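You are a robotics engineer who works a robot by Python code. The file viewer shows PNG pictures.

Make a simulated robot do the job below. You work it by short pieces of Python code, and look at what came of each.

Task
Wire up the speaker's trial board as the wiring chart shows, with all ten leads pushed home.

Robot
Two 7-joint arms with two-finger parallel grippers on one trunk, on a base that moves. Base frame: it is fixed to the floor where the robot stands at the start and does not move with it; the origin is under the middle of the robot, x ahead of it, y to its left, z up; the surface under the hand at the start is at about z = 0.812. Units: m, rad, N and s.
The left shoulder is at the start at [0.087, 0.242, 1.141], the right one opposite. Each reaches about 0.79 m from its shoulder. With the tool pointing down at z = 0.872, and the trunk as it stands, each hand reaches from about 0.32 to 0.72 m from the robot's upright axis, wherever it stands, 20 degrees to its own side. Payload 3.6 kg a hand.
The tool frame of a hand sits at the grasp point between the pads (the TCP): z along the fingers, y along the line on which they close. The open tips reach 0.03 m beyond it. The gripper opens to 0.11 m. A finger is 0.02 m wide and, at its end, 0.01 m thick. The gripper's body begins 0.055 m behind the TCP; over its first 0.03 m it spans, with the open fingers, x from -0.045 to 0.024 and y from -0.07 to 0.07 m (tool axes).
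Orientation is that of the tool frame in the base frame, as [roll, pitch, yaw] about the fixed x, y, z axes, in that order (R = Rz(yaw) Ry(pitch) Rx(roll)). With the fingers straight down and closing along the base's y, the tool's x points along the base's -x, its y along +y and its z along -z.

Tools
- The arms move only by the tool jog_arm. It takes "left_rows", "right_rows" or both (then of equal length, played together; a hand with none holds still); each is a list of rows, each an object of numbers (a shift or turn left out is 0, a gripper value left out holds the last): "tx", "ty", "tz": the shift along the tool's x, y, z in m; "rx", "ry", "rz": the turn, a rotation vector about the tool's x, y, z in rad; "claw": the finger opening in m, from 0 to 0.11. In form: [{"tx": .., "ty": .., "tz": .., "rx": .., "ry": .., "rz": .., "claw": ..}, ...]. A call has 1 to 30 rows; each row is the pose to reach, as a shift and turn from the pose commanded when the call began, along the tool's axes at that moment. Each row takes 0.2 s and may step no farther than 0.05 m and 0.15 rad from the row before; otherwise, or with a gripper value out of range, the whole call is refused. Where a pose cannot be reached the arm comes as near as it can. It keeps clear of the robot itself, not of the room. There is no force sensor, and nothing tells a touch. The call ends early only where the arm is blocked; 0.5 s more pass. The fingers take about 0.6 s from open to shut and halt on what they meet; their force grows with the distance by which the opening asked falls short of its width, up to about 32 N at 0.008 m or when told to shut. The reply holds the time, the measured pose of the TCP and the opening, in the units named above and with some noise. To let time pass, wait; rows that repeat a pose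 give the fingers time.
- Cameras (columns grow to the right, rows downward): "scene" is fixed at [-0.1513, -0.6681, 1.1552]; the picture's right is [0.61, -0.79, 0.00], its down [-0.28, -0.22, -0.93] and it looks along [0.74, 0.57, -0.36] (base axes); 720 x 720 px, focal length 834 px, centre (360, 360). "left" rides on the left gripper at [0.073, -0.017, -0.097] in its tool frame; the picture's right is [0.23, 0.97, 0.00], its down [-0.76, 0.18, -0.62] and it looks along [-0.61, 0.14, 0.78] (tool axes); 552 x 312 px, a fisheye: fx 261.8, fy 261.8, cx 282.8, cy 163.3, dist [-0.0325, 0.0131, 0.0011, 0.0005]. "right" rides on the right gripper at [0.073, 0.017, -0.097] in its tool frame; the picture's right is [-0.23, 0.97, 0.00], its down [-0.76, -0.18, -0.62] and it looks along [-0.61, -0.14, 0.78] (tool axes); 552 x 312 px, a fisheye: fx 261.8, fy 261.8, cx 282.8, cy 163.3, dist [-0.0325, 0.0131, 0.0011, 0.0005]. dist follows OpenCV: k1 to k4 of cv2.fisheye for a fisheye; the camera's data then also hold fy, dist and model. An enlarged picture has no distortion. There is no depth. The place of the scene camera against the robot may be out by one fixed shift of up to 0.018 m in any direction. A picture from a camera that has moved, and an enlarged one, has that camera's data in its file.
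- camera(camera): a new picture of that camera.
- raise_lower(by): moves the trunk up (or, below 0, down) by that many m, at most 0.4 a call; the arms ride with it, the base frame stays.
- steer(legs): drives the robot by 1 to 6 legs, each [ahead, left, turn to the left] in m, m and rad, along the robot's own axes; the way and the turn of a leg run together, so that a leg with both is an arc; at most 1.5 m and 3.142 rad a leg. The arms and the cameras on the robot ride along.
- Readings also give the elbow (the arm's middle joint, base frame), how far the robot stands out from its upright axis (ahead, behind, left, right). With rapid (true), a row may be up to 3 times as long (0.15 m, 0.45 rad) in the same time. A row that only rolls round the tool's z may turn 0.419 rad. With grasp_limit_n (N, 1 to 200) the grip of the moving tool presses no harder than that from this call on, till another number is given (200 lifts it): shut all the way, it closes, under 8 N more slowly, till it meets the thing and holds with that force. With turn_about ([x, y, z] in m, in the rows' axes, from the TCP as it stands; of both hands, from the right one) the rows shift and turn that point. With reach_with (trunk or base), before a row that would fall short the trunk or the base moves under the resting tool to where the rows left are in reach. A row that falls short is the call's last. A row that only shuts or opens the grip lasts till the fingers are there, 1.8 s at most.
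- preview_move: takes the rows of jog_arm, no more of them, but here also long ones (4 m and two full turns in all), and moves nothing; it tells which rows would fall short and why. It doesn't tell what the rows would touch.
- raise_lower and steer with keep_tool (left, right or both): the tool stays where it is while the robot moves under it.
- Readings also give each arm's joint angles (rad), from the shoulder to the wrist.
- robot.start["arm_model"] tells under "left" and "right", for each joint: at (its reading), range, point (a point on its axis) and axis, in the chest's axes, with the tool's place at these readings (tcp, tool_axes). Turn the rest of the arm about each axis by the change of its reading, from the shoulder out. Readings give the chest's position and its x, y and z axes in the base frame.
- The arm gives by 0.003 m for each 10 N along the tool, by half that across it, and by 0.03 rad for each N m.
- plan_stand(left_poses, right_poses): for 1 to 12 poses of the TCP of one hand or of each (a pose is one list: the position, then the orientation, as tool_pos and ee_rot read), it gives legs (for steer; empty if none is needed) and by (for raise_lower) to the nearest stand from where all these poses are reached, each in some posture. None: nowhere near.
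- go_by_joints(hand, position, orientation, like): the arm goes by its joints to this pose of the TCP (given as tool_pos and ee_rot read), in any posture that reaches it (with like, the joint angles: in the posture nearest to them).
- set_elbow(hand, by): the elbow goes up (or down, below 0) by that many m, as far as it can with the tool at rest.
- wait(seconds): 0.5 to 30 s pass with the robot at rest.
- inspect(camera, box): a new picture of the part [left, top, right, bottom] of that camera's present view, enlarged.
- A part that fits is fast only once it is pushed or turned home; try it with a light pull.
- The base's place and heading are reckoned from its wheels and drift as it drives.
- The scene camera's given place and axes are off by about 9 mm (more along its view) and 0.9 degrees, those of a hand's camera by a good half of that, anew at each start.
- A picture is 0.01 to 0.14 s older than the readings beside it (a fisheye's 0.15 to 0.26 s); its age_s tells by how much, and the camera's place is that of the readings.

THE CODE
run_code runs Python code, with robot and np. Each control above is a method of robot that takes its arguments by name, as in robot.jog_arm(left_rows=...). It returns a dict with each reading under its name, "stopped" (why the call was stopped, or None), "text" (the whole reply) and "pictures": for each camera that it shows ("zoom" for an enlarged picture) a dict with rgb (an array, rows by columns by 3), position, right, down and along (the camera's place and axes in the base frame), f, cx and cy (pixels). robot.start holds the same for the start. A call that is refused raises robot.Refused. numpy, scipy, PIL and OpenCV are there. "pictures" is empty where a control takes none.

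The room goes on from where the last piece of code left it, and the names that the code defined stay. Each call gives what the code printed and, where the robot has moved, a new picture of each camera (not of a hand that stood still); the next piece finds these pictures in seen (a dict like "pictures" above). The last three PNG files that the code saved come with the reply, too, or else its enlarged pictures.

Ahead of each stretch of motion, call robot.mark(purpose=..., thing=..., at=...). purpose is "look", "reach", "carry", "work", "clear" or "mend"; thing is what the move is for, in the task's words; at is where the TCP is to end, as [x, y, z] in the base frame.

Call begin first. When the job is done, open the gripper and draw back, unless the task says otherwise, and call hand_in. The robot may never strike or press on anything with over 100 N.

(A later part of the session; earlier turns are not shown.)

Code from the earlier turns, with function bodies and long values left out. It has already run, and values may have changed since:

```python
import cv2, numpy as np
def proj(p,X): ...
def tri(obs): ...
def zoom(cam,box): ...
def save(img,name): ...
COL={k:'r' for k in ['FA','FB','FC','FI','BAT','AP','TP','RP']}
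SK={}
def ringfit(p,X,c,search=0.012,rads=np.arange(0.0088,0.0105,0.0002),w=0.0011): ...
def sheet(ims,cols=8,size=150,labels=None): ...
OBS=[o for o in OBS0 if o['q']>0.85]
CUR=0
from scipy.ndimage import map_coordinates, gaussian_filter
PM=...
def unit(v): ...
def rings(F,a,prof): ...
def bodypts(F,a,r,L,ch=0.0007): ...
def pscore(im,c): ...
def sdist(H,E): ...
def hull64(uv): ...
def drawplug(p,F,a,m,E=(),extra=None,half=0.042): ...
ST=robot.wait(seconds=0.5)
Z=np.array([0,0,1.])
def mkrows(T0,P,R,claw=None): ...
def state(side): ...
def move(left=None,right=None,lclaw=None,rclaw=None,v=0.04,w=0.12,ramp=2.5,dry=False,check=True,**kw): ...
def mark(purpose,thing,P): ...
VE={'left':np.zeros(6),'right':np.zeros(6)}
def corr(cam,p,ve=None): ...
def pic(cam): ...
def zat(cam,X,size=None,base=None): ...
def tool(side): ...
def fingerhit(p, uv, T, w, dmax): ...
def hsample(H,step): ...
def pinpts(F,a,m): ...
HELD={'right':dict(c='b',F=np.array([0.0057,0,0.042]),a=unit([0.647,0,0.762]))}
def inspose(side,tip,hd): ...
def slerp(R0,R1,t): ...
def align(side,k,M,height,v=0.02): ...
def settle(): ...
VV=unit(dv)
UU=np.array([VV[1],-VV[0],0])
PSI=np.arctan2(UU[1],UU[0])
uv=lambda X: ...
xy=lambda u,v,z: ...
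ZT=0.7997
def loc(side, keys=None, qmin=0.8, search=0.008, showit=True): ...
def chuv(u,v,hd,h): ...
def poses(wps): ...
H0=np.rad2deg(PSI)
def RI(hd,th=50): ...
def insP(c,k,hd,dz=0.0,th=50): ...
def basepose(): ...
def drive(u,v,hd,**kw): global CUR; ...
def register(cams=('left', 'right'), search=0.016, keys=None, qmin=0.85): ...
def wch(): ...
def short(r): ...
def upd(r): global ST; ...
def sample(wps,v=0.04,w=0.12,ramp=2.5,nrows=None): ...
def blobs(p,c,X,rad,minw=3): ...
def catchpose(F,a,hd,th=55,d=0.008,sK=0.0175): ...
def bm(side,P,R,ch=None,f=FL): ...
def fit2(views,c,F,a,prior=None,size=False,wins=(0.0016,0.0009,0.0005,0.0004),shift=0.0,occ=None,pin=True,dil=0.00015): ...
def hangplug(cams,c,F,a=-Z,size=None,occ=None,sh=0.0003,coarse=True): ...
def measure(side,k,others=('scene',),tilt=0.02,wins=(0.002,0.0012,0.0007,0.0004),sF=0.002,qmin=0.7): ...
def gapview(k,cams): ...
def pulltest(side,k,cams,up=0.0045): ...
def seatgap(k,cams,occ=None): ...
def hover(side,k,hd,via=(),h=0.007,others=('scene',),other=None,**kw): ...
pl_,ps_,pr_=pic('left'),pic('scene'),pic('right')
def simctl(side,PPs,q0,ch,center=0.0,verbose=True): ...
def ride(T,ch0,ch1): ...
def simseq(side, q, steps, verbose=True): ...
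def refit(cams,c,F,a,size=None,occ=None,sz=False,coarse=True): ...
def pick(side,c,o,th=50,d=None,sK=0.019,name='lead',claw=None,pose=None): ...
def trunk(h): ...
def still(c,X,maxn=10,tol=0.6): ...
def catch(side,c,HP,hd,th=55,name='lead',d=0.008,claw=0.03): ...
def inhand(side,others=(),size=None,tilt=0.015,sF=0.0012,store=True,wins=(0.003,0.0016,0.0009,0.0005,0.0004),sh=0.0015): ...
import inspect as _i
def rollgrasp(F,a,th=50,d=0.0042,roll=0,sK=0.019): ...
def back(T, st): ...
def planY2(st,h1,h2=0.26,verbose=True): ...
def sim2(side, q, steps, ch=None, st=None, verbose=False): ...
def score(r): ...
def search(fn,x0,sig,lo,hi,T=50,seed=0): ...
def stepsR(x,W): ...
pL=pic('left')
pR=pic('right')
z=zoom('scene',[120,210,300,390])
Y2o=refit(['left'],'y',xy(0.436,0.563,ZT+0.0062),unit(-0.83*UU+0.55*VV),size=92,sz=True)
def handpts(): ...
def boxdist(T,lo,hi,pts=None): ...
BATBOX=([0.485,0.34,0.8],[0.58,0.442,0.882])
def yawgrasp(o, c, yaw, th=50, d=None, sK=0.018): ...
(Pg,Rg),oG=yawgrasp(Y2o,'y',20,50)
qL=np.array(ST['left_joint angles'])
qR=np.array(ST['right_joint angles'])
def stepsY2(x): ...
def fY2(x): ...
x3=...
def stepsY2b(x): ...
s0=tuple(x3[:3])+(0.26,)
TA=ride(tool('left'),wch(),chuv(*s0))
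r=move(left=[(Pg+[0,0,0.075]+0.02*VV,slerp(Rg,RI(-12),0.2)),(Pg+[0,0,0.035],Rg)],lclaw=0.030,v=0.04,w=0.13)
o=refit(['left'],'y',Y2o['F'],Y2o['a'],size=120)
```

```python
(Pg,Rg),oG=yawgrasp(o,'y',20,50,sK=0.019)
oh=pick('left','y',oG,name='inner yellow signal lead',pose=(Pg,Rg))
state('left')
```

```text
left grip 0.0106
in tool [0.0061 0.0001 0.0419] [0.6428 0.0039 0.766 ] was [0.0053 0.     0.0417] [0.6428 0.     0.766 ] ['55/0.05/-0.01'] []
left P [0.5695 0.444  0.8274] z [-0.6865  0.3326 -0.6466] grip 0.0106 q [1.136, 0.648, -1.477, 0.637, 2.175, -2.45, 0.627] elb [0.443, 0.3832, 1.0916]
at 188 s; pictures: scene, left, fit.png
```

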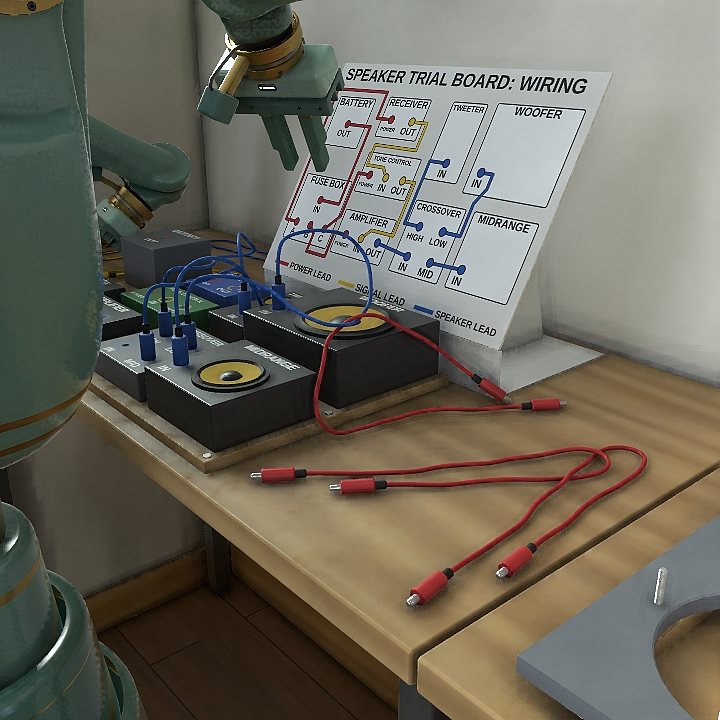

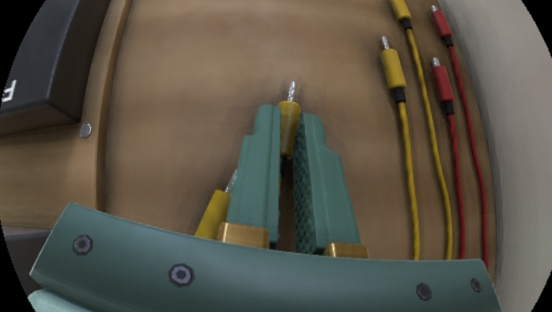

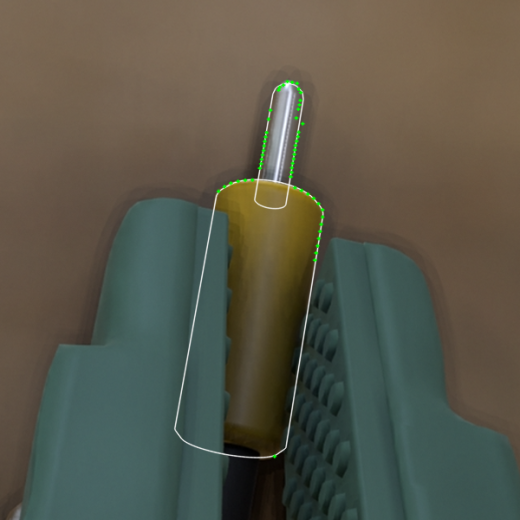

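```python
qL=np.array(ST['left_joint angles']); qR=np.array(ST['right_joint angles'])
P_,psi_=basepose(); stn=(uv(P_)[0],uv(P_)[1],np.rad2deg(psi_-PSI),0.085); print(stn, chuv(*stn)[0]-wch()[0])
lift=[(Pg+[0,0,0.06],slerp(Rg,RI(-12),0.12)),(xy(0.56,0.53,1.0),RI(-20))]
for top in [[(xy(0.50,0.51,1.40),RI(-65)),(xy(0.52,0.25,1.44),RI(-50))],[(xy(0.52,0.51,1.40),RI(-55)),(xy(0.53,0.25,1.44),RI(-55))],[(xy(0.50,0.51,1.40),RI(-65)),(xy(0.51,0.26,1.44),RI(-65))]]:
    r=sim2('left',qL,[('go',lift),('trunk',0.29),('go',top),('go',[(xy(0.47,0.30,1.12),RI(-30)),insP('y','RO',-20,0.06),insP('y','RO',-20)])],st=stn,verbose=True); print()
```

```text
(np.float64(0.09876614748881868), np.float64(0.03522967030025903), np.float64(4.743144590049975), 0.085) [-0.0057  0.004   0.0009]
  go     err 0.0001 mg 0.39 cl 0.030 q2 1.50 [ 0.86  1.5  -0.96  1.76  1.87 -0.8  -0.07] tcp [0.56 0.53 1.  ] elb [0.16 0.59 1.2 ]
  trunk  err 0.0002 mg 0.79 cl 0.032 q2 1.45 [ 0.85  1.39 -0.99  1.66  1.85 -0.88 -0.05] tcp [0.56  0.53  1.205] elb [0.16 0.59 1.39]
  go     err 0.0000 mg 0.27 cl 0.081 q2 1.44 [ 1.5   0.97 -0.93  2.04  2.21 -1.69  0.65] tcp [0.52 0.25 1.44] elb [0.29 0.54 1.43]
  go     err 0.0000 mg 0.18 cl 0.096 q2 1.24 [ 0.39  0.53 -1.13  1.33  0.27 -0.56  0.89] tcp [0.529 0.234 0.878] elb [0.22 0.42 1.18]

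  go     err 0.0001 mg 0.39 cl 0.030 q2 1.50 [ 0.86  1.5  -0.96  1.76  1.87 -0.8  -0.07] tcp [0.56 0.53 1.  ] elb [0.16 0.59 1.2 ]
  trunk  err 0.0002 mg 0.79 cl 0.032 q2 1.45 [ 0.85  1.39 -0.99  1.66  1.85 -0.88 -0.05] tcp [0.56  0.53  1.205] elb [0.16 0.59 1.39]
  go     err 0.0000 mg 0.35 cl 0.081 q2 1.43 [ 1.49  0.94 -0.93  1.96  2.26 -1.7   0.52] tcp [0.53 0.25 1.44] elb [0.3  0.53 1.43]
  go     err 0.0000 mg 0.20 cl 0.096 q2 1.23 [ 0.38  0.53 -1.11  1.33  0.27 -0.56  0.87] tcp [0.529 0.234 0.878] elb [0.22 0.42 1.17]

  go     err 0.0001 mg 0.39 cl 0.030 q2 1.50 [ 0.86  1.5  -0.96  1.76  1.87 -0.8  -0.07] tcp [0.56 0.53 1.  ] elb [0.16 0.59 1.2 ]
  trunk  err 0.0002 mg 0.79 cl 0.032 q2 1.45 [ 0.85  1.39 -0.99  1.66  1.85 -0.88 -0.05] tcp [0.56  0.53  1.205] elb [0.16 0.59 1.39]
  go     err 0.0000 mg 0.22 cl 0.081 q2 1.44 [ 1.46  0.99 -0.89  1.95  2.42 -1.74  0.34] tcp [0.51 0.26 1.44] elb [0.29 0.54 1.43]
  go     err 0.0000 mg 0.21 cl 0.095 q2 1.25 [ 0.36  0.52 -1.09  1.33  0.29 -0.57  0.84] tcp [0.529 0.234 0.878] elb [0.21 0.42 1.17]
at 188 s; pictures: none, as the robot has not moved
```

```python
lift=[(Pg+[0,0,0.06],slerp(Rg,RI(-12),0.12)),(xy(0.565,0.51,0.985),RI(-15))]
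top=[(xy(0.52,0.51,1.40),RI(-55)),(xy(0.53,0.25,1.44),RI(-55))]
r=sim2('left',qL,[('go',lift),('trunk',0.29),('go',top)],st=stn,verbose=True)
print(min(boxdist(T,*BATBOX) for T in poses([(Pg,Rg)]+lift)))
if r['cl']>0.03 and r['err']<0.002:
    mark('carry','inner yellow signal lead',top[-1][0])
    r=move(left=lift,v=0.035,w=0.12)
    r=upd(robot.raise_lower(by=0.205,keep_tool='right')); state('left'); state('right'); print(wch()[0])
```

```text
go     err 0.0001 mg 0.39 cl 0.031 q2 1.47 [ 0.85  1.47 -0.99  1.83  1.62 -0.76  0.21] tcp [0.565 0.51  0.985] elb [0.17 0.59 1.2 ]
  trunk  err 0.0002 mg 0.72 cl 0.032 q2 1.42 [ 0.84  1.37 -1.02  1.73  1.63 -0.83  0.2 ] tcp [0.565 0.51  1.19 ] elb [0.17 0.58 1.39]
  go     err 0.0000 mg 0.37 cl 0.096 q2 1.43 [ 1.49  0.94 -0.93  1.96  2.26 -1.7   0.52] tcp [0.53 0.25 1.44] elb [0.3  0.53 1.43]
0.015297963881569399
left P [0.6559 0.3836 0.9853] z [ 0.5751 -0.2822 -0.7679] grip 0.0106 q [0.869, 1.47, -0.998, 1.838, 1.609, -0.773, 0.229] elb [0.2815, 0.5512, 1.1984]
   err mm [-1.3201 -0.3765  0.3296] rot mrad [ 8.3139 -0.9317  1.7712]
left P [0.6571 0.383  1.1886] z [ 0.5746 -0.2828 -0.768 ] grip 0.0106 q [0.653, 1.306, -0.763, 1.702, 1.614, -0.932, 0.201] elb [0.2712, 0.5368, 1.3654]
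right P [ 0.5111 -0.0756  1.0469] z [ 0.5487  0.1721 -0.8181] grip 0.0245 q [1.213, 0.435, -1.936, 1.894, 0.744, -1.253, 1.81] elb [0.3649, -0.3663, 1.3161]
[0.1148 0.0093 1.4342]
at 195 s; pictures: scene, left
```

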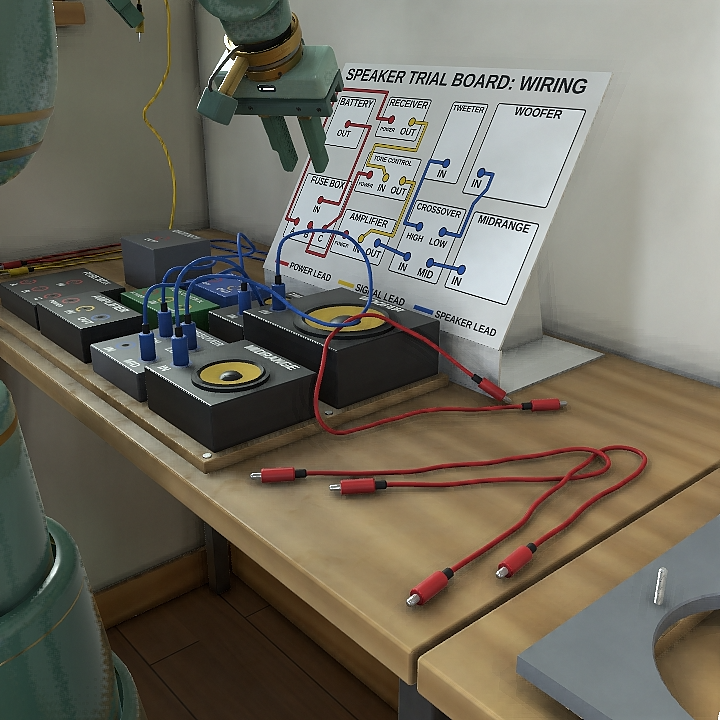

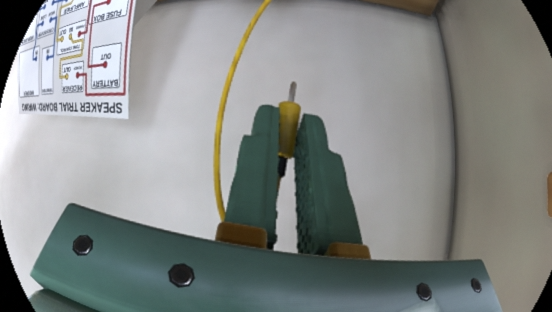

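```python
top=[(xy(0.52,0.53,1.41),RI(-45)),(xy(0.53,0.25,1.44),RI(-55))]
r=sim2('left',ST['left_joint angles'],[('go',top)],verbose=True)
if r['cl']>0.03 and r['err']<0.002:
    r=move(left=top,v=0.03,w=0.1,ramp=(2.5,6))
    settle()
```

```text
go     err 0.0000 mg 0.44 cl 0.101 q2 1.40 [ 1.39  0.89 -0.79  1.94  2.26 -1.81  0.56] tcp [0.53 0.25 1.44] elb [0.3  0.52 1.41]
left P [0.5712 0.1383 1.4423] z [ 0.2567 -0.5903 -0.7653] grip 0.0106 q [1.412, 0.892, -0.801, 1.93, 2.267, -1.813, 0.571] elb [0.3986, 0.4541, 1.4154]
   err mm [1.3014 1.6734 2.2531] rot mrad [-1.602   0.7755  6.4797]
at 201 s; pictures: scene, left
```

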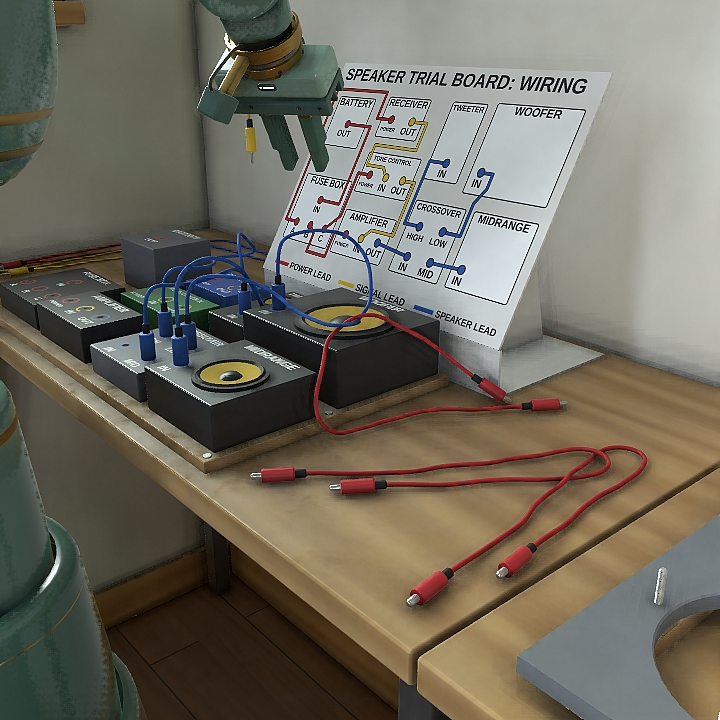

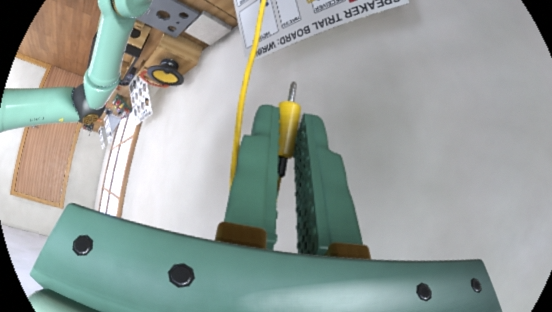

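```python
Xg=xy(0.55,0.21,1.04)
cur=still('y',Xg)
ps=pic('scene'); loc('right',qmin=0.65,showit=False); pr_=pic('right')
print(blobs(ps,'y',Xg,0.08))
z=zat('right',Xg,200,pr_); save(z['rgb'],'z1.png'); print(blobs(z,'y',Xg,0.08))
```

```text
no blob
no blob
no blob
no blob
no blob
no blob
no blob
no blob
no blob
no blob
Traceback (most recent call last):
  File "code131", line 2, in <module>
    cur=still('y',Xg)
  File "code96", line 14, in still
    print('t',ST['t'],np.round(np.array(prev+[cur]),1).tolist()); return cur
                                              ^^^
UnboundLocalError: cannot access local variable 'cur' where it is not associated with a value
at 209 s; pictures: scene
```

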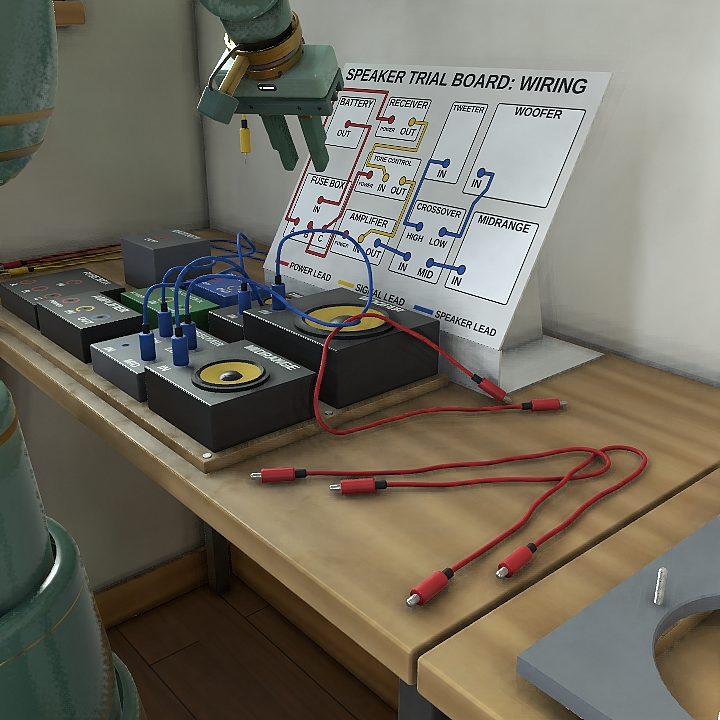

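```python
ps=pic('scene'); loc('right',qmin=0.65,showit=False); pr_=pic('right')
z=zat('right',Xg,160,pr_); z2=zat('scene',Xg,120,ps); save(np.hstack([cv2.resize(z['rgb'],(600,600)),cv2.resize(z2['rgb'],(600,600))]),'z1.png'); print(z['rgb'].shape,z2['rgb'].shape)
print(pscore(ps['rgb'],'y')[135:146,240:252].round(2))
```

```text
loc ['BAT', 'RP', 'RO'] [-0.7 -0.5 -0.5 -0.3  0.3 -0.5] res [0.04 0.14 0.09]
(552, 552, 3) (720, 720, 3)
[[ 0.06  0.26  0.36  0.39  0.41  0.45  0.48  0.47  0.39  0.12 -0.18 -0.35]
 [ 0.05  0.25  0.35  0.38  0.4   0.44  0.47  0.47  0.39  0.14 -0.17 -0.34]
 [ 0.03  0.24  0.34  0.38  0.4   0.44  0.48  0.47  0.39  0.15 -0.16 -0.34]
 [ 0.03  0.23  0.34  0.37  0.4   0.44  0.48  0.48  0.4   0.16 -0.15 -0.33]
 [ 0.02  0.22  0.33  0.37  0.39  0.43  0.47  0.47  0.41  0.17 -0.14 -0.32]
 [ 0.01  0.21  0.33  0.37  0.39  0.42  0.46  0.47  0.41  0.18 -0.13 -0.32]
 [-0.    0.2   0.32  0.36  0.38  0.41  0.45  0.46  0.41  0.2  -0.11 -0.3 ]
 [-0.01  0.19  0.32  0.36  0.37  0.41  0.44  0.46  0.41  0.21 -0.08 -0.29]
 [-0.03  0.18  0.31  0.36  0.37  0.41  0.44  0.46  0.41  0.23 -0.06 -0.27]
 [-0.05  0.16  0.3   0.35  0.37  0.4   0.44  0.46  0.42  0.25 -0.04 -0.26]
 [-0.08  0.14  0.29  0.35  0.37  0.4   0.44  0.46  0.43  0.27 -0.02 -0.26]]
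at 209 s; pictures: z1.png
```

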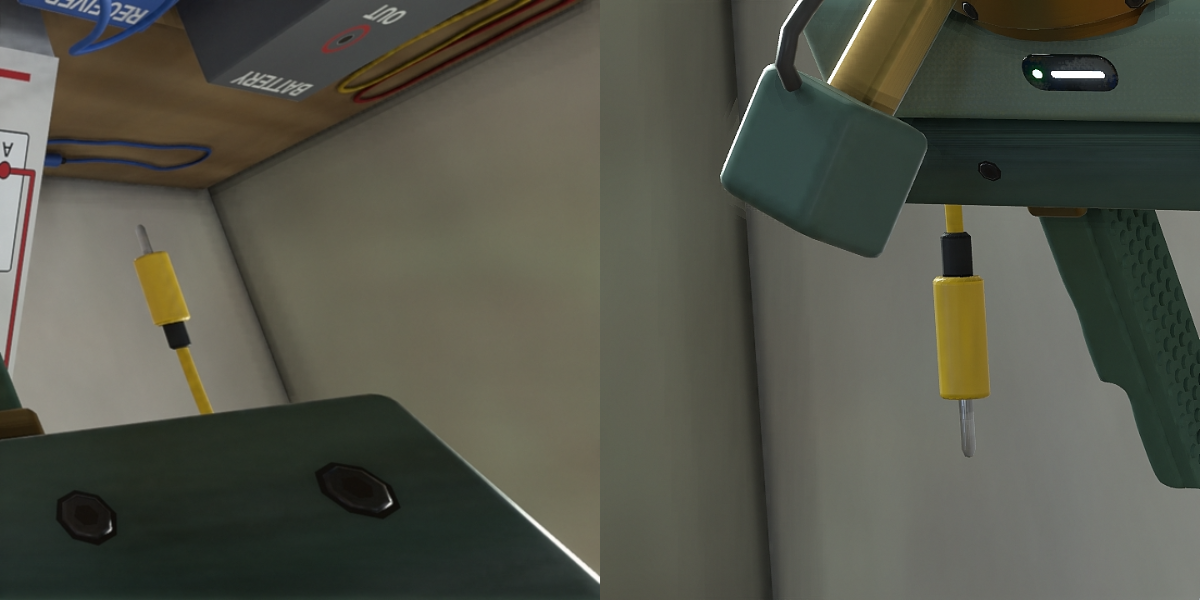

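```python
def blobs(p,c,X,rad,minw=3):
    c0=proj(p,X); ppm=(np.linalg.norm(proj(p,X+[0,0,0.01])-c0)+np.linalg.norm(proj(p,X+0.01*p['right'])-c0))/0.02
    m=(pscore(p['rgb'],c)>dict(b=0.45,y=0.2,r=0.45)[c]).astype(np.uint8); k=max(2,int(round(0.007*ppm))); m=cv2.morphologyEx(m,cv2.MORPH_OPEN,cv2.getStructuringElement(cv2.MORPH_ELLIPSE,(k,k)))
    n,lab,st,ce=cv2.connectedComponentsWithStats(m); out=[(np.linalg.norm(ce[i]+0.5-c0),ce[i]+0.5,st[i,4]/ppm**2*1e6) for i in range(1,n) if np.linalg.norm(ce[i]+0.5-c0)<rad*ppm]
    return sorted(out,key=lambda x:x[0])
def still(c,X,maxn=8,tol=0.6,cam='scene'):
    prev=[]; cur=None
    for i in range(maxn):
        upd(robot.wait(seconds=0.7)); b=[x for x in blobs(pic(cam),c,X,0.08) if 120<x[2]<700]
        if not b: print('no blob'); return None
        cur=b[0][1]
        if len(prev)>=2 and max(np.linalg.norm(cur-x) for x in prev[-2:])<tol: break
        prev.append(cur)
    print('t',ST['t'],np.round(np.array(prev+[cur]),1).tolist()); return cur
F0,res=tri([(z,np.array([152,256])/600*552),(z2,np.array([364,398])/600*720)]); print(uv(F0),res)
HP=hangplug(['scene','right'],'y',F0,size=92,occ=[(tool('right'),0.0245)])
F1=HP['F']; HP=hangplug(['scene','right'],'y',F1,HP['a'],size=92,occ=[(tool('right'),0.0245)],coarse=False); print((HP['F']-F1)*1000)
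qR=np.array(ST['right_joint angles'])
for hd in(30,40,50):
    Pc,Rc,Ft,at=catchpose(HP['F'],HP['a'],hd,55,0.008); hv=unit(Rc[:,2]*[1,1,0])
    r=sim2('right',qR,[('go',[(Pc-0.04*hv,Rc),(Pc,Rc)]),('go',[(xy(0.47,0.03,1.08),RI(30,55))]),('go',[(xy(0.42,0.17,0.98),RI(30,55)),insP('y','TI',30,0.05,55),insP('y','TI',30,0,55)])],verbose=True)
```

```text
[0.5493 0.1852 1.0202] [0.0002 0.0002]
[0.5492 0.184  1.0204] [-0.008 -0.038 -0.999] ['137/0.04/-0.07', '140/0.04/-0.02'] [-0.   0.  -0.1  0.   0.   0. ]
[0.5492 0.184  1.0204] [-0.009 -0.04  -0.999] ['137/0.04/-0.07', '140/0.03/-0.01'] [-0.1  0.  -0.1  0.   0.   0. ]
[-0.0277  0.001   0.0314]
  go     err 0.0000 mg 0.37 cl 9.000 q2 0.43 [ 1.21 -0.04 -1.85  1.41  0.97 -1.28  1.7 ] tcp [0.535 0.177 1.057] elb [ 0.43 -0.14  1.31]
  go     err 0.0000 mg 0.37 cl 9.000 q2 0.45 [ 1.23  0.45 -1.93  2.09  0.81 -1.46  1.94] tcp [0.47 0.03 1.08] elb [ 0.43 -0.3   1.32]
  go     err 0.0001 mg 0.02 cl 9.000 q2 0.45 [ 0.75 -0.38 -2.1   0.73  0.54 -0.9   1.8 ] tcp [0.437 0.226 0.881] elb [ 0.31 -0.05  1.22]
  go     err 0.0000 mg 0.41 cl 9.000 q2 0.43 [ 1.26  0.01 -1.9   1.43  0.98 -1.11  1.5 ] tcp [0.536 0.174 1.057] elb [ 0.44 -0.16  1.32]
  go     err 0.0000 mg 0.41 cl 9.000 q2 0.45 [ 1.24  0.45 -1.94  2.09  0.81 -1.45  1.95] tcp [0.47 0.03 1.08] elb [ 0.43 -0.29  1.33]
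  go     err 0.0001 mg 0.02 cl 9.000 q2 0.45 [ 0.75 -0.38 -2.11  0.73  0.54 -0.9   1.81] tcp [0.437 0.226 0.881] elb [ 0.32 -0.05  1.22]
  go     err 0.0000 mg 0.44 cl 9.000 q2 0.43 [ 1.31  0.03 -1.96  1.43  1.03 -0.92  1.27] tcp [0.538 0.172 1.057] elb [ 0.45 -0.17  1.34]
  go     err 0.0000 mg 0.42 cl 9.000 q2 0.44 [ 1.26  0.44 -1.96  2.09  0.81 -1.44  1.97] tcp [0.47 0.03 1.08] elb [ 0.43 -0.29  1.33]
  go     err 0.0002 mg 0.02 cl 9.000 q2 0.44 [ 0.75 -0.38 -2.11  0.73  0.54 -0.9   1.81] tcp [0.437 0.226 0.881] elb [ 0.32 -0.05  1.22]
at 209 s; pictures: fit.png
```

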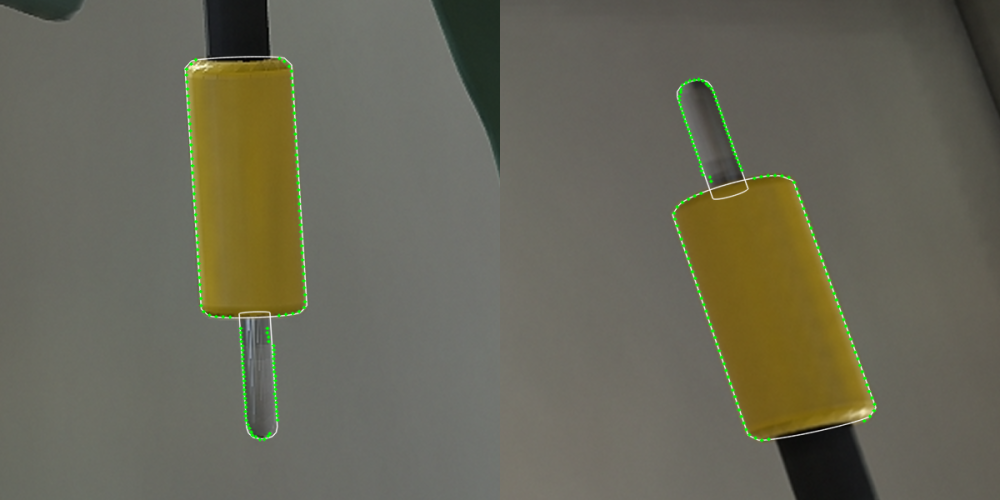

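```python
ok=catch('right','y',HP,40,name='inner yellow signal lead',d=0.007,claw=0.03)
settle(); oh=inhand('right',['scene'],tilt=0.04,sF=0.003,sh=0.0005)
```

```text
right grip 0.0103
in tool [0.0079 0.0001 0.0386] [0.5584 0.0029 0.8295] was [0.0058 0.     0.04  ] [0.5736 0.     0.8192] ['56/0.05/0.00', '73/0.05/-0.01'] [ 0.2 -0.2 -0.1]
at 213 s; pictures: scene, right, fit.png
```

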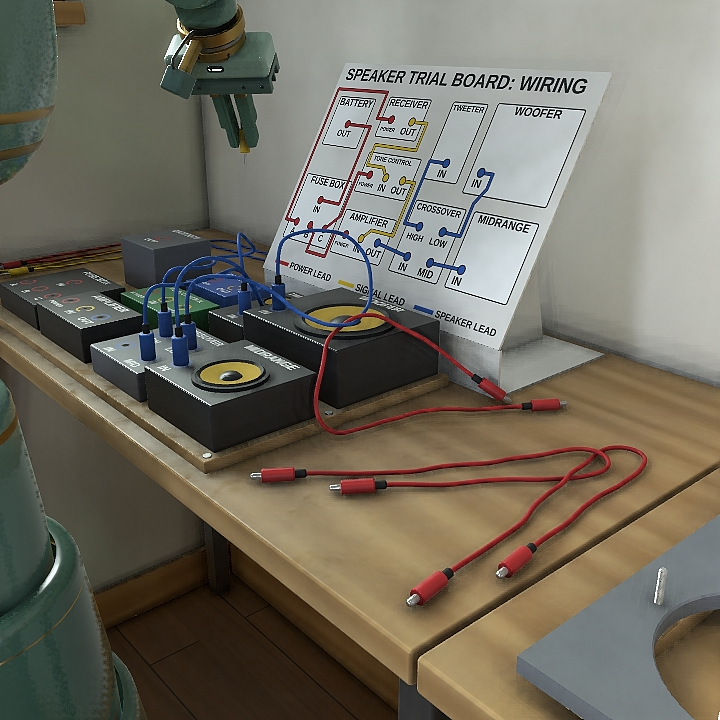

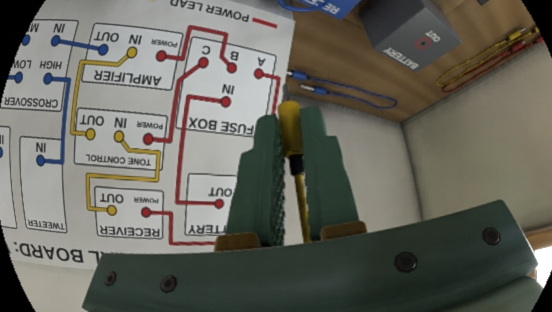

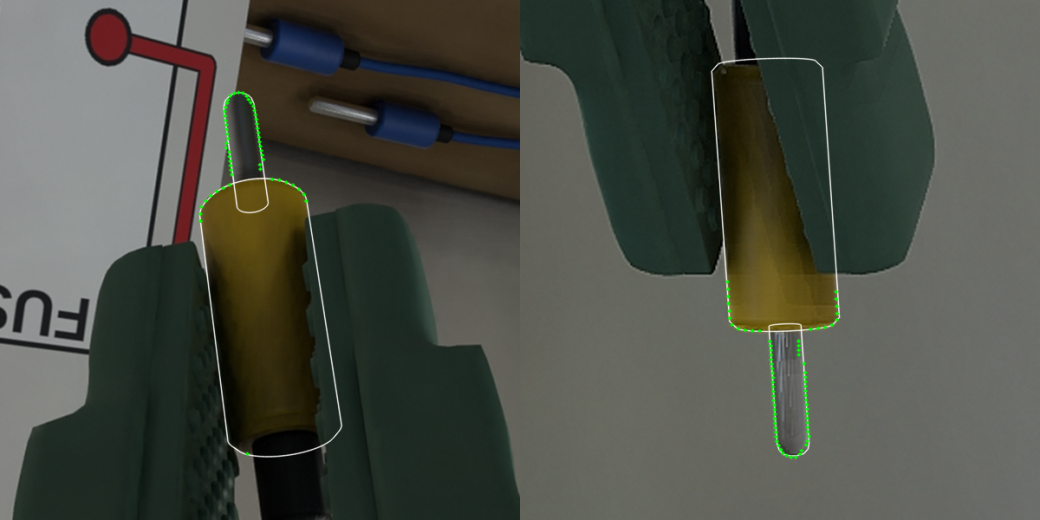

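```python
def carve(views,c,lo,hi,step=0.0025,thr=None,need=None,dil=1):
    g=np.stack(np.meshgrid(*[np.arange(a,b,step) for a,b in zip(lo,hi)],indexing='ij'),-1).reshape(-1,3); X=g[:,:1]*UU+g[:,1:2]*VV+g[:,2:]*Z; k=np.ones(len(X),bool); cnt=np.zeros(len(X),int)
    for p in views:
        m=(pscore(p['rgb'],c)>(thr or dict(b=0.45,y=0.2,r=0.45)[c])).astype(np.uint8); m=cv2.dilate(m,np.ones((2*dil+1,)*2,np.uint8)); px=np.floor(proj(p,X)).astype(int); H,W=m.shape
        ins=(px[:,0]>=0)&(px[:,0]<W)&(px[:,1]>=0)&(px[:,1]<H); hit=np.zeros(len(X),bool); hit[ins]=m[px[ins,1],px[ins,0]]>0; k&=hit|~ins; cnt+=hit
    return g[k&(cnt>=(need or len(views)))]
def topmap(G,lo=(0.30,0.0),hi=(0.70,0.50),res=0.0005,z0=0.84,z1=0.98):
    H,W=int((hi[0]-lo[0])/res),int((hi[1]-lo[1])/res); im=np.full((H,W,3),30,np.uint8); f=lambda u,v:(int((hi[1]-v)/res),int((hi[0]-u)/res))
    for k in SK:
        s=uv(SK[k]); cv2.circle(im,f(*s[:2]),int(0.009/res),(200,200,200),1); cv2.putText(im,k,f(s[0]-0.018,s[1]+0.008),0,0.45,(200,200,200),1)
    for g in G[np.argsort(G[:,2])]:
        col=cv2.applyColorMap(np.uint8([[np.clip((g[2]-z0)/(z1-z0),0,1)*255]]),cv2.COLORMAP_JET)[0,0][::-1]; cv2.circle(im,f(g[0],g[1]),3,tuple(int(x) for x in col),-1)
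    for i,zv in enumerate(np.arange(z0,z1+1e-6,0.02)):
        col=cv2.applyColorMap(np.uint8([[(zv-z0)/(z1-z0)*254.9]]),cv2.COLORMAP_JET)[0,0][::-1]; cv2.putText(im,'%.2f'%zv,(5+50*i,15),0,0.5,tuple(int(x) for x in col),1)
    return im
zs=zoom('scene',[120,210,300,390]); zs=corr('scene',dict(zs,stand=CUR)) if 'raw' not in zs else zs
G_=carve([zs,pR,pL],'b',(0.36,0.03,0.856),(0.68,0.36,0.98),need=2,thr=0.4,dil=0)
print(len(G_)); save(topmap(G_),'top.png')
```

```text
7588
at 213 s; pictures: top.png
```

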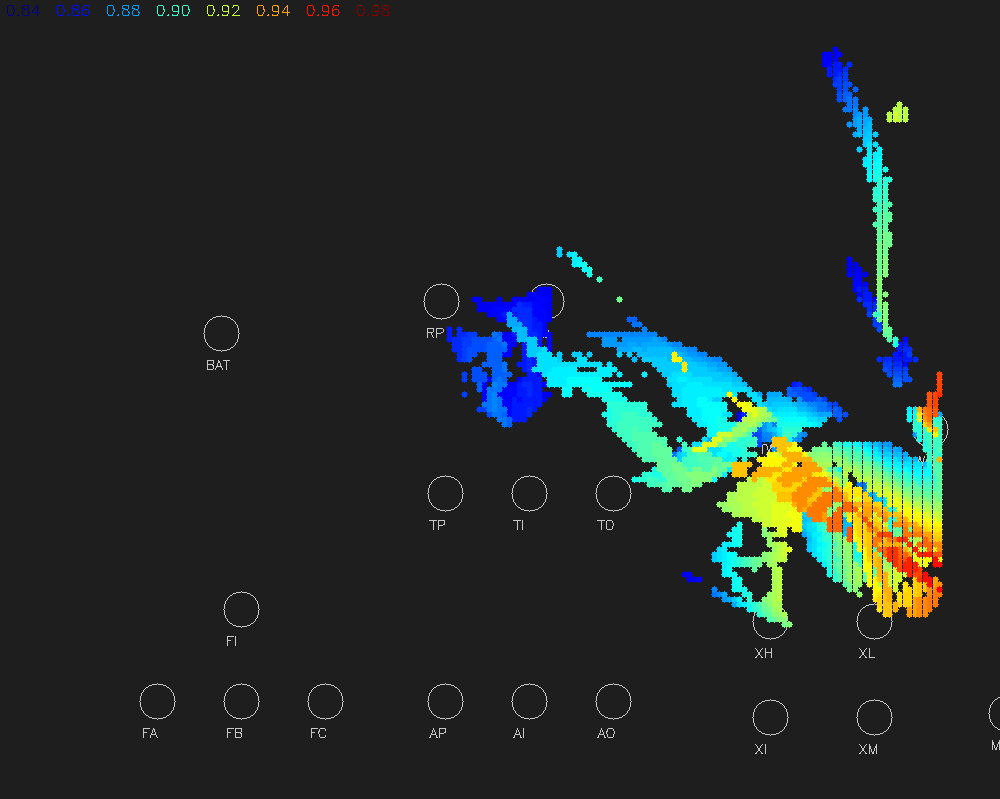

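```python
qL=np.array(ST['left_joint angles']); qR=np.array(ST['right_joint angles']); stn=stn[:3]+(0.29,)
HELD['left']['name']='yellow lead, receiver OUT end'; HELD['right']['name']='yellow lead, tone control IN end'
hv=lambda d:np.cos(np.deg2rad(d))*UU+np.sin(np.deg2rad(d))*VV
Ph,Rh=inspose('left',SK['RO']+[0,0,0.007],H0-20)
wl=[(xy(0.47,0.32,1.12),RI(-30)),(Ph-0.07*hv(-30)+[0,0,0.02],Rh),(Ph-0.03*hv(-30)+[0,0,0.004],Rh),(Ph,Rh)]
WR=(xy(0.45,0.03,1.08),RI(35,55))
for h in(0.21,0.18):
    r=sim2('left',qL,[('trunk',h),('go',wl),('go',[(Ph-0.04*Rh[:,2],Rh),(xy(0.42,0.42,1.02),RI(-30))])],st=stn,verbose=True)
    r=sim2('right',qR,[('keep',h),('go',[WR]),('go',[(xy(0.42,0.17,0.98),RI(30,55)),insP('y','TI',30,0.05,55),insP('y','TI',30,0,55)])],st=stn,verbose=True)
print(min(boxdist(T,*BATBOX) for T in poses(wl)))
```

```text
trunk  err 0.0001 mg 0.55 cl 0.139 q2 0.90 [ 1.43  0.9  -0.8   1.97  2.27 -1.81  0.6 ] tcp [0.53  0.25  1.363] elb [0.31 0.53 1.34]
  go     err 0.0000 mg 0.15 cl 0.057 q2 1.27 [ 0.36  0.66 -0.96  1.76  0.51 -0.94  0.85] tcp [0.528 0.234 0.899] elb [0.2  0.46 1.11]
  go     err 0.0001 mg 0.36 cl 0.054 q2 1.59 [ 0.24  1.59 -0.93  2.15  0.98 -0.31  0.37] tcp [0.42 0.42 1.02] elb [0.11 0.59 1.34]
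  keep   err 0.0000 mg 0.44 cl 9.000 q2 0.07 [ 1.42  0.07 -1.81  1.64  1.15 -1.29  1.56] tcp [0.536 0.175 1.058] elb [ 0.46 -0.17  1.29]
  go     err 0.0000 mg 0.18 cl 9.000 q2 0.49 [ 1.45  0.49 -1.9   2.34  1.03 -1.56  1.98] tcp [0.45 0.03 1.08] elb [ 0.45 -0.3   1.3 ]
  go     err 0.0000 mg 0.15 cl 9.000 q2 0.49 [ 1.   -0.25 -2.05  1.23  0.72 -1.25  1.97] tcp [0.438 0.226 0.881] elb [ 0.38 -0.08  1.17]
  trunk  err 0.0001 mg 0.53 cl 0.120 q2 0.90 [ 1.44  0.9  -0.79  1.98  2.27 -1.81  0.61] tcp [0.53  0.25  1.333] elb [0.31 0.53 1.31]
  go     err 0.0000 mg 0.12 cl 0.048 q2 1.30 [ 0.41  0.72 -0.97  1.87  0.57 -1.03  0.92] tcp [0.528 0.234 0.899] elb [0.21 0.47 1.09]
  go     err 0.0002 mg 0.28 cl 0.045 q2 1.68 [ 0.26  1.68 -0.9   2.22  1.06 -0.32  0.37] tcp [0.42 0.42 1.02] elb [0.11 0.59 1.34]
  keep   err 0.0000 mg 0.44 cl 9.000 q2 0.08 [ 1.49  0.08 -1.77  1.7   1.23 -1.34  1.58] tcp [0.536 0.175 1.058] elb [ 0.47 -0.17  1.28]
  go     err 0.0000 mg 0.13 cl 9.000 q2 0.49 [ 1.54  0.49 -1.86  2.39  1.14 -1.6   2.01] tcp [0.45 0.03 1.08] elb [ 0.46 -0.3   1.29]
  go     err 0.0000 mg 0.13 cl 9.000 q2 0.49 [ 1.09 -0.23 -2.04  1.35  0.8  -1.34  2.02] tcp [0.438 0.226 0.881] elb [ 0.4  -0.08  1.16]
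0.048043611443548566
at 213 s; pictures: none, as the robot has not moved
```

```python
best_=None
for u1,v1,z1,h1 in[(0.47,0.32,1.12,-30),(0.53,0.33,1.12,-45),(0.53,0.33,1.08,-20),(0.55,0.33,1.15,-55),(0.5,0.30,1.05,-55)]:
    w_=[(xy(u1,v1,z1),RI(h1))]+wl[1:]; r=sim2('left',qL,[('trunk',0.22),('go',w_)],st=stn); print((u1,v1,z1,h1),np.round(r['q'],2),'%.2f %.3f %.2f'%(r['mg'],r['cl'],r['q2']))
    if best_ is None or score(r)-0.2*r['q'][1]>best_[0]: best_=(score(r)-0.2*r['q'][1],w_)
wl=best_[1]
mark('carry','yellow lead, receiver OUT end',Ph)
r=upd(robot.raise_lower(by=-0.07,keep_tool='right')); stn=stn[:3]+(0.22,)
VE['left']*=0; VE['right']*=0
r=move(left=wl,right=[WR],v=0.035,ramp=(2.5,5))
settle(); OBS.extend(loc('left',qmin=0.75)); loc('right',showit=False)
M=measure('left','RO',others=('scene','right'))
```

```text
(0.47, 0.32, 1.12, -30) [ 0.34  0.65 -0.95  1.72  0.5  -0.9   0.83] 0.16 0.060 1.27
(0.53, 0.33, 1.12, -45) [ 0.23  0.57 -0.77  1.72  0.53 -0.94  0.67] 0.42 0.066 1.12
(0.53, 0.33, 1.08, -20) [ 0.35  0.65 -0.96  1.72  0.49 -0.9   0.84] 0.31 0.068 1.12
(0.55, 0.33, 1.15, -55) [ 0.2   0.54 -0.72  1.72  0.54 -0.96  0.62] 0.45 0.072 1.06
(0.5, 0.3, 1.05, -55) [ 0.18  0.52 -0.68  1.72  0.54 -0.97  0.57] 0.38 0.070 1.08
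left P [0.564  0.1199 0.8974] z [ 0.5407 -0.3454 -0.767 ] grip 0.0106 q [0.332, 0.644, -0.93, 1.723, 0.513, -0.901, 0.799] elb [0.2803, 0.4078, 1.1174]
   err mm [-1.0193 -1.8304 -1.8079] rot mrad [-4.5015  4.6772 -6.3109]
right P [ 0.4474 -0.0628  1.0817] z [ 0.5208  0.2295 -0.8223] grip 0.0104 q [1.424, 0.482, -1.902, 2.314, 1.002, -1.543, 1.962] elb [0.378, -0.3792, 1.3027]
   err mm [ 0.7239 -0.3602  1.6651] rot mrad [-0.2803  5.85    6.7232]
loc ['RP', 'RO'] [ 0.9 -1.2  2.3 -2.  -0.6  0.5] res [0.02 0.03]
loc ['FB', 'FC', 'AP', 'AI', 'AO', 'TP', 'TI', 'TO'] [-0.9 -0.8 -1.  -0.6  1.5  0.9] res [0.01 0.01 0.01 0.01 0.01 0.02 0.02 0.01]
left ring q 0.99 off [-0.04  0.04  0.  ]
scene ring q 0.86 off [0.03 0.01 0.  ]
right ring q 0.23 off [0.36 0.2  0.  ]
tip - socket mm [-0.66 -3.06  7.28] axis [ 0.0005  0.0009 -1.    ] in tool [0.0064 0.0002 0.0412] [0.6428 0.0084 0.766 ] was [0.0061 0.0001 0.0419] ['59/0.04/-0.03', '44/0.15/0.08'] [-0.01  0.   -0.02]
at 219 s; pictures: scene, right, left, rings.png, meas.png
```

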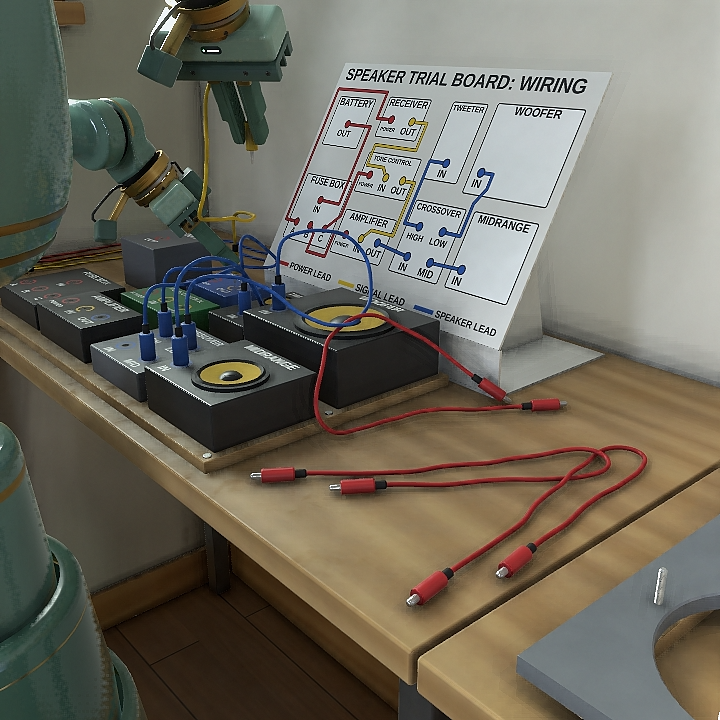

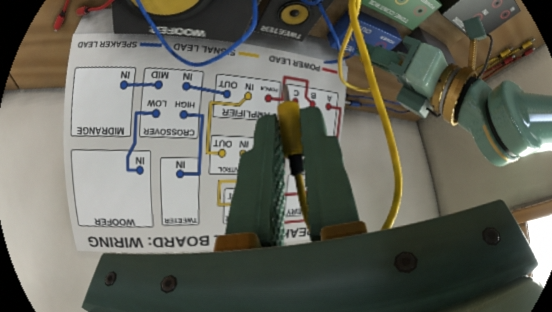

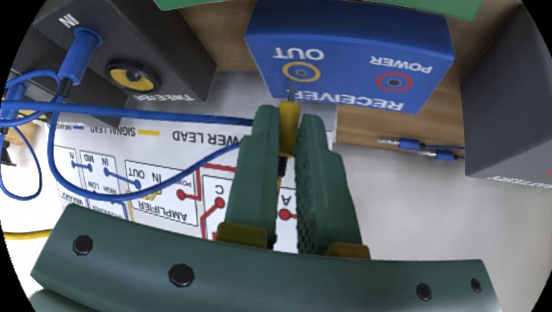

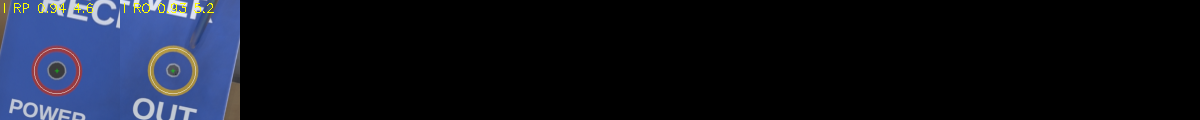

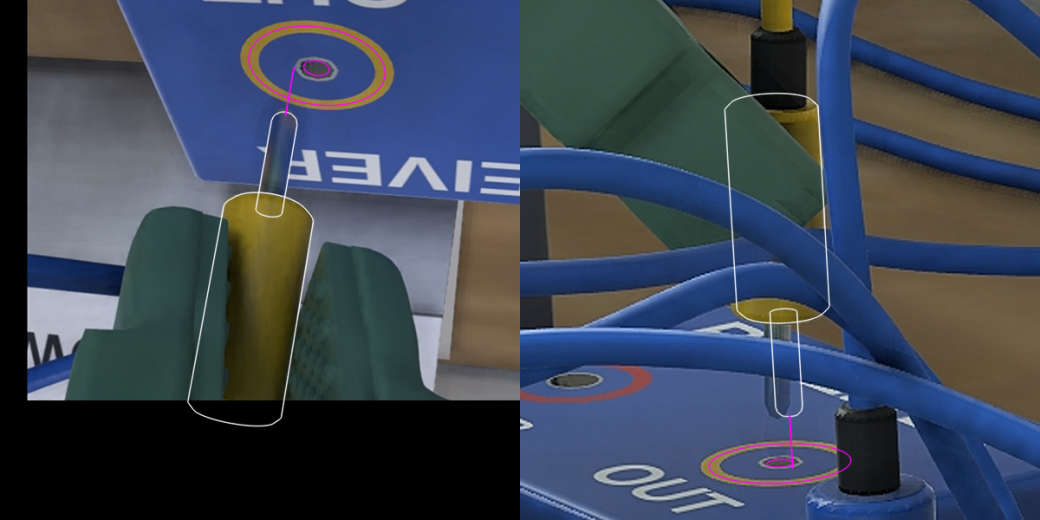

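```python
src=_i.getsource(fit2)
src=src.replace("E.append(Pt[kk]+(t[j+3]+0.5*dj)*N[kk])","e_=Pt[kk]+(t[j+3]+0.5*dj)*N[kk]; E+=[e_] if inside_ok(SC[i],c,part,e_-N[kk]*0.0005*ppm,e_+N[kk]*0.0005*ppm) else []")
src=src.replace("    def vs(p,d):","    SC=[{k:pscore(p['rgb'],k) for k in 'byr'} for p in views]\n    def vs(p,d):")
def inside_ok(sc,c,part,pi,po):
    H,W=sc[c].shape; f=lambda k,p:sc[k][int(np.clip(p[1],0,H-1)),int(np.clip(p[0],0,W-1))]
    if part==0: return f(c,pi)>dict(b=0.2,y=0.05,r=0.2)[c] and (c=='b' or f(c,po)<f(c,pi))
    return f('b',pi)<0.45 and f('r',pi)<0.45 and f('y',pi)<0.25
fit2_old=fit2; import linecache; linecache.cache['fit2src']=(len(src),None,src.splitlines(True),'fit2src'); exec(compile(src,'fit2src','exec'),globals())
def support(p,c,F,a,occ,im,sc):
    m=PM[c]; Hb=hull64(proj(p,bodypts(F,a,m['r'],m['L']))); Hp=hull64(proj(p,pinpts(F,a,m))); ppm=p['f']/((F-p['position'])@p['along']); tot=0
    for part,H,O in((0,Hb,Hp),(1,Hp,Hb)):
        Pt,N=hsample(H,0.0005*ppm); k=sdist(O,Pt)>0.0004*ppm
        for T,w in occ: k&=~fingerhit(p,Pt+N*0.0003*ppm,T,w,np.linalg.norm(F-p['position'])+0.012)
        Pt,N=Pt[k],N[k]
        if not len(Pt): continue
        g=lambda Q:np.stack([map_coordinates(im[...,ch],[Q[:,1]-0.5,Q[:,0]-0.5],order=1,mode='nearest') for ch in range(3)],-1)
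        dv=g(Pt-N*0.0003*ppm)-g(Pt+N*0.0003*ppm); mu=dv.mean(-1,keepdims=True); gg=np.sqrt((((dv-mu)*2.5)**2).sum(-1)+mu[:,0]**2)
        ok=np.array([inside_ok(sc,c,part,q-n*0.0005*ppm,q+n*0.0005*ppm) for q,n in zip(Pt,N)]); tot+=(np.minimum(gg,4)*ok).sum()
    return tot
def measure(side,k,others=('scene',),tilt=0.02,wins=(0.0009,0.0006,0.0004),sF=0.002,qmin=0.7,delta=None):
    h=HELD[side]; c=h['c']; m=PM[c]; T=tool(side); F=T[0]+T[1]@h['F']; a=T[1]@h['a']; mid=(F+SK[k])/2+[0,0,0.004]; vw=[]; shf=[]
    for cam in (side,)+tuple(others):
        base=pic(cam); span=np.linalg.norm(proj(base,F+[0,0,0.018])-proj(base,SK[k]-[0,0,0.006]))
        z=zat(cam,mid,int(max(120 if cam=='scene' else 92,span*1.3+20)),base)
        if z is None: print(cam,'not in view'); continue
        Xc,q,r0,vis=ringfit(z,SK[k],COL[k],search=0.005,rads=[0.0092,0.0094]); print(cam,'ring q %.2f off'%q,np.round((Xc-SK[k])*1000,2))
        if q>qmin:
            d=unit(SK[k]-z['position']); s=SK[k]-Xc; z=dict(z); z['position']=z['position']+s-(s@d)*d
            if cam==side: T=(T[0]+s-(s@d)*d,T[1]); F=T[0]+T[1]@h['F']
        vw.append(z); shf.append(0 if cam==side else 0.0001 if q>qmin else 0.0002 if cam=='scene' else 0.0006)
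    def prior(F2,a2):
        Ft=T[1].T@(F2-T[0]); at=T[1].T@a2
        return np.r_[(Ft-h['F'])/[sF,0.0005,sF],(at-h['a'])/[tilt,0.01,tilt]]
    w=2*m['r']-0.0005
    o=fit2(vw[:1],c,F,a,prior=prior,occ=[(T,w)],wins=(0.002,0.0012,0.0007)); F,a=o['F'],o['a']
    d=unit(SK[k]-vw[0]['position']); ds=np.arange(-0.004,0.00401,0.0002)
    if len(vw)>1:
        PRE=[(gaussian_filter((p['rgb'].astype(np.float32)+4)**0.75/3.3,(0.7,0.7,0)),{kk:pscore(p['rgb'],kk) for kk in 'byr'}) for p in vw[1:]]
        S=np.array([sum(support(p,c,F+x*d,a,[((T[0]+x*d,T[1]),w)],*pre) for p,pre in zip(vw[1:],PRE)) for x in ds]); dl=ds[S.argmax()] if delta is None else delta; print('along the ray: %.1f mm'%(dl*1000),np.round(S[::2]).astype(int).tolist())
        T=(T[0]+dl*d,T[1]); F=F+dl*d; vw[0]=dict(vw[0]); vw[0]['position']=vw[0]['position']+dl*d
    o=fit2(vw,c,F,a,prior=prior,occ=[(T,w)],wins=wins,shift=shf)
    tip=o['F']+m['pl']*o['a']; o['tip']=tip; o['T']=T; o['Ft']=T[1].T@(o['F']-T[0]); o['at']=T[1].T@o['a']
    print('tip - socket mm',np.round((tip-SK[k])*1000,2),'axis',o['a'],'in tool',o['Ft'],o['at'],'was',h['F'],o['info'],np.round(o['sh'][1:].ravel()*1000,2))
    ring=rings(SK[k],Z,[(0,0.0093)]); line=np.array([tip,tip+o['a']*(tip[2]-SK[k][2])])
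    save(sheet([drawplug(dict(p,position=p['position']+s_),o['F'],o['a'],m,extra=[ring,line,rings(SK[k],Z,[(0,m['pr'])])],half=0.04 if c=='b' else 0.034) for p,s_ in zip(vw,o['sh'])],len(vw),520),'meas.png')
    o.pop('vis'); return o
M=measure('left','RO',others=('scene','right'))
```

```text
left ring q 0.99 off [-0.04  0.04  0.  ]
scene ring q 0.86 off [0.03 0.01 0.  ]
right ring q 0.23 off [0.37 0.21 0.  ]
along the ray: -0.8 mm [106, 97, 102, 105, 113, 119, 146, 168, 226, 219, 194, 182, 178, 151, 96, 70, 73, 62, 63, 81, 114]
tip - socket mm [-2.01 -2.48  7.5 ] axis [-0.0349  0.0188 -0.9992] in tool [0.0067 0.0001 0.0412] [0.6725 0.0047 0.7401] was [0.0061 0.0001 0.0419] ['40/0.03/-0.06', '47/0.10/0.04', '17/0.10/-0.00'] [ 0.03 -0.01  0.05 -0.15  0.22  0.06]
at 219 s; pictures: meas.png
```

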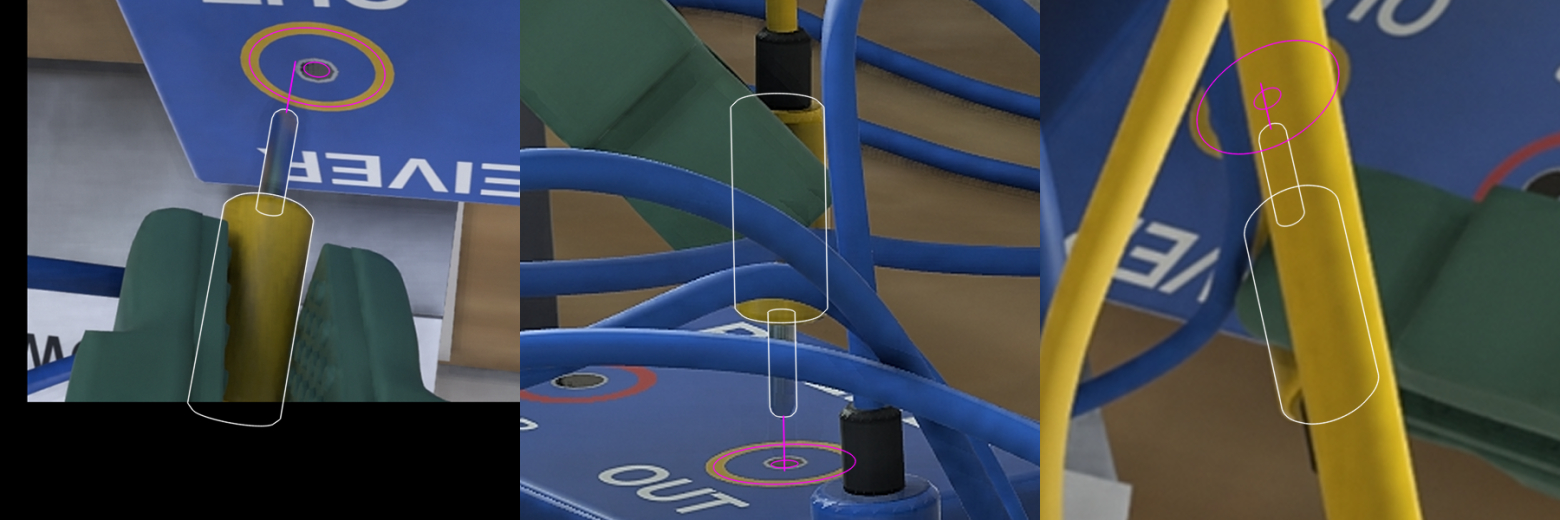

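```python
def nudge(side,k,M,height=0.0025,n=3):
    T,(Pn,Rn)=align(side,k,M,height); P,R=sample([T,(Pn,Rn)],nrows=n,ramp=1.0); P=np.vstack([P,P[-1]]); R=np.concatenate([R,R[-1:]])
    upd(robot.jog_arm(**{side+'_rows':mkrows(T,P,R)})); settle()
nudge('left','RO',M)
loc('left',qmin=0.75,showit=False); M=measure('left','RO',others=('scene',),tilt=0.03)
```

```text
loc ['RP', 'RO'] [ 0.6 -0.7  0.1 -1.  -0.2  0.1] res [0.01 0.01]
left ring q 0.96 off [-0.05  0.02  0.  ]
scene ring q 0.85 off [ 0.01 -0.    0.  ]
along the ray: -0.6 mm [32, 38, 37, 49, 46, 59, 73, 104, 135, 125, 120, 65, 51, 57, 55, 50, 55, 70, 84, 78, 73]
tip - socket mm [-0.07 -0.3   2.61] axis [-0.0087  0.0104 -0.9999] in tool [0.0067 0.0001 0.041 ] [0.6797 0.0045 0.7335] was [0.0067 0.0001 0.0412] ['36/0.04/-0.05', '38/0.06/-0.09'] [ 0.01 -0.    0.01]
at 221 s; pictures: scene, left, meas.png
```

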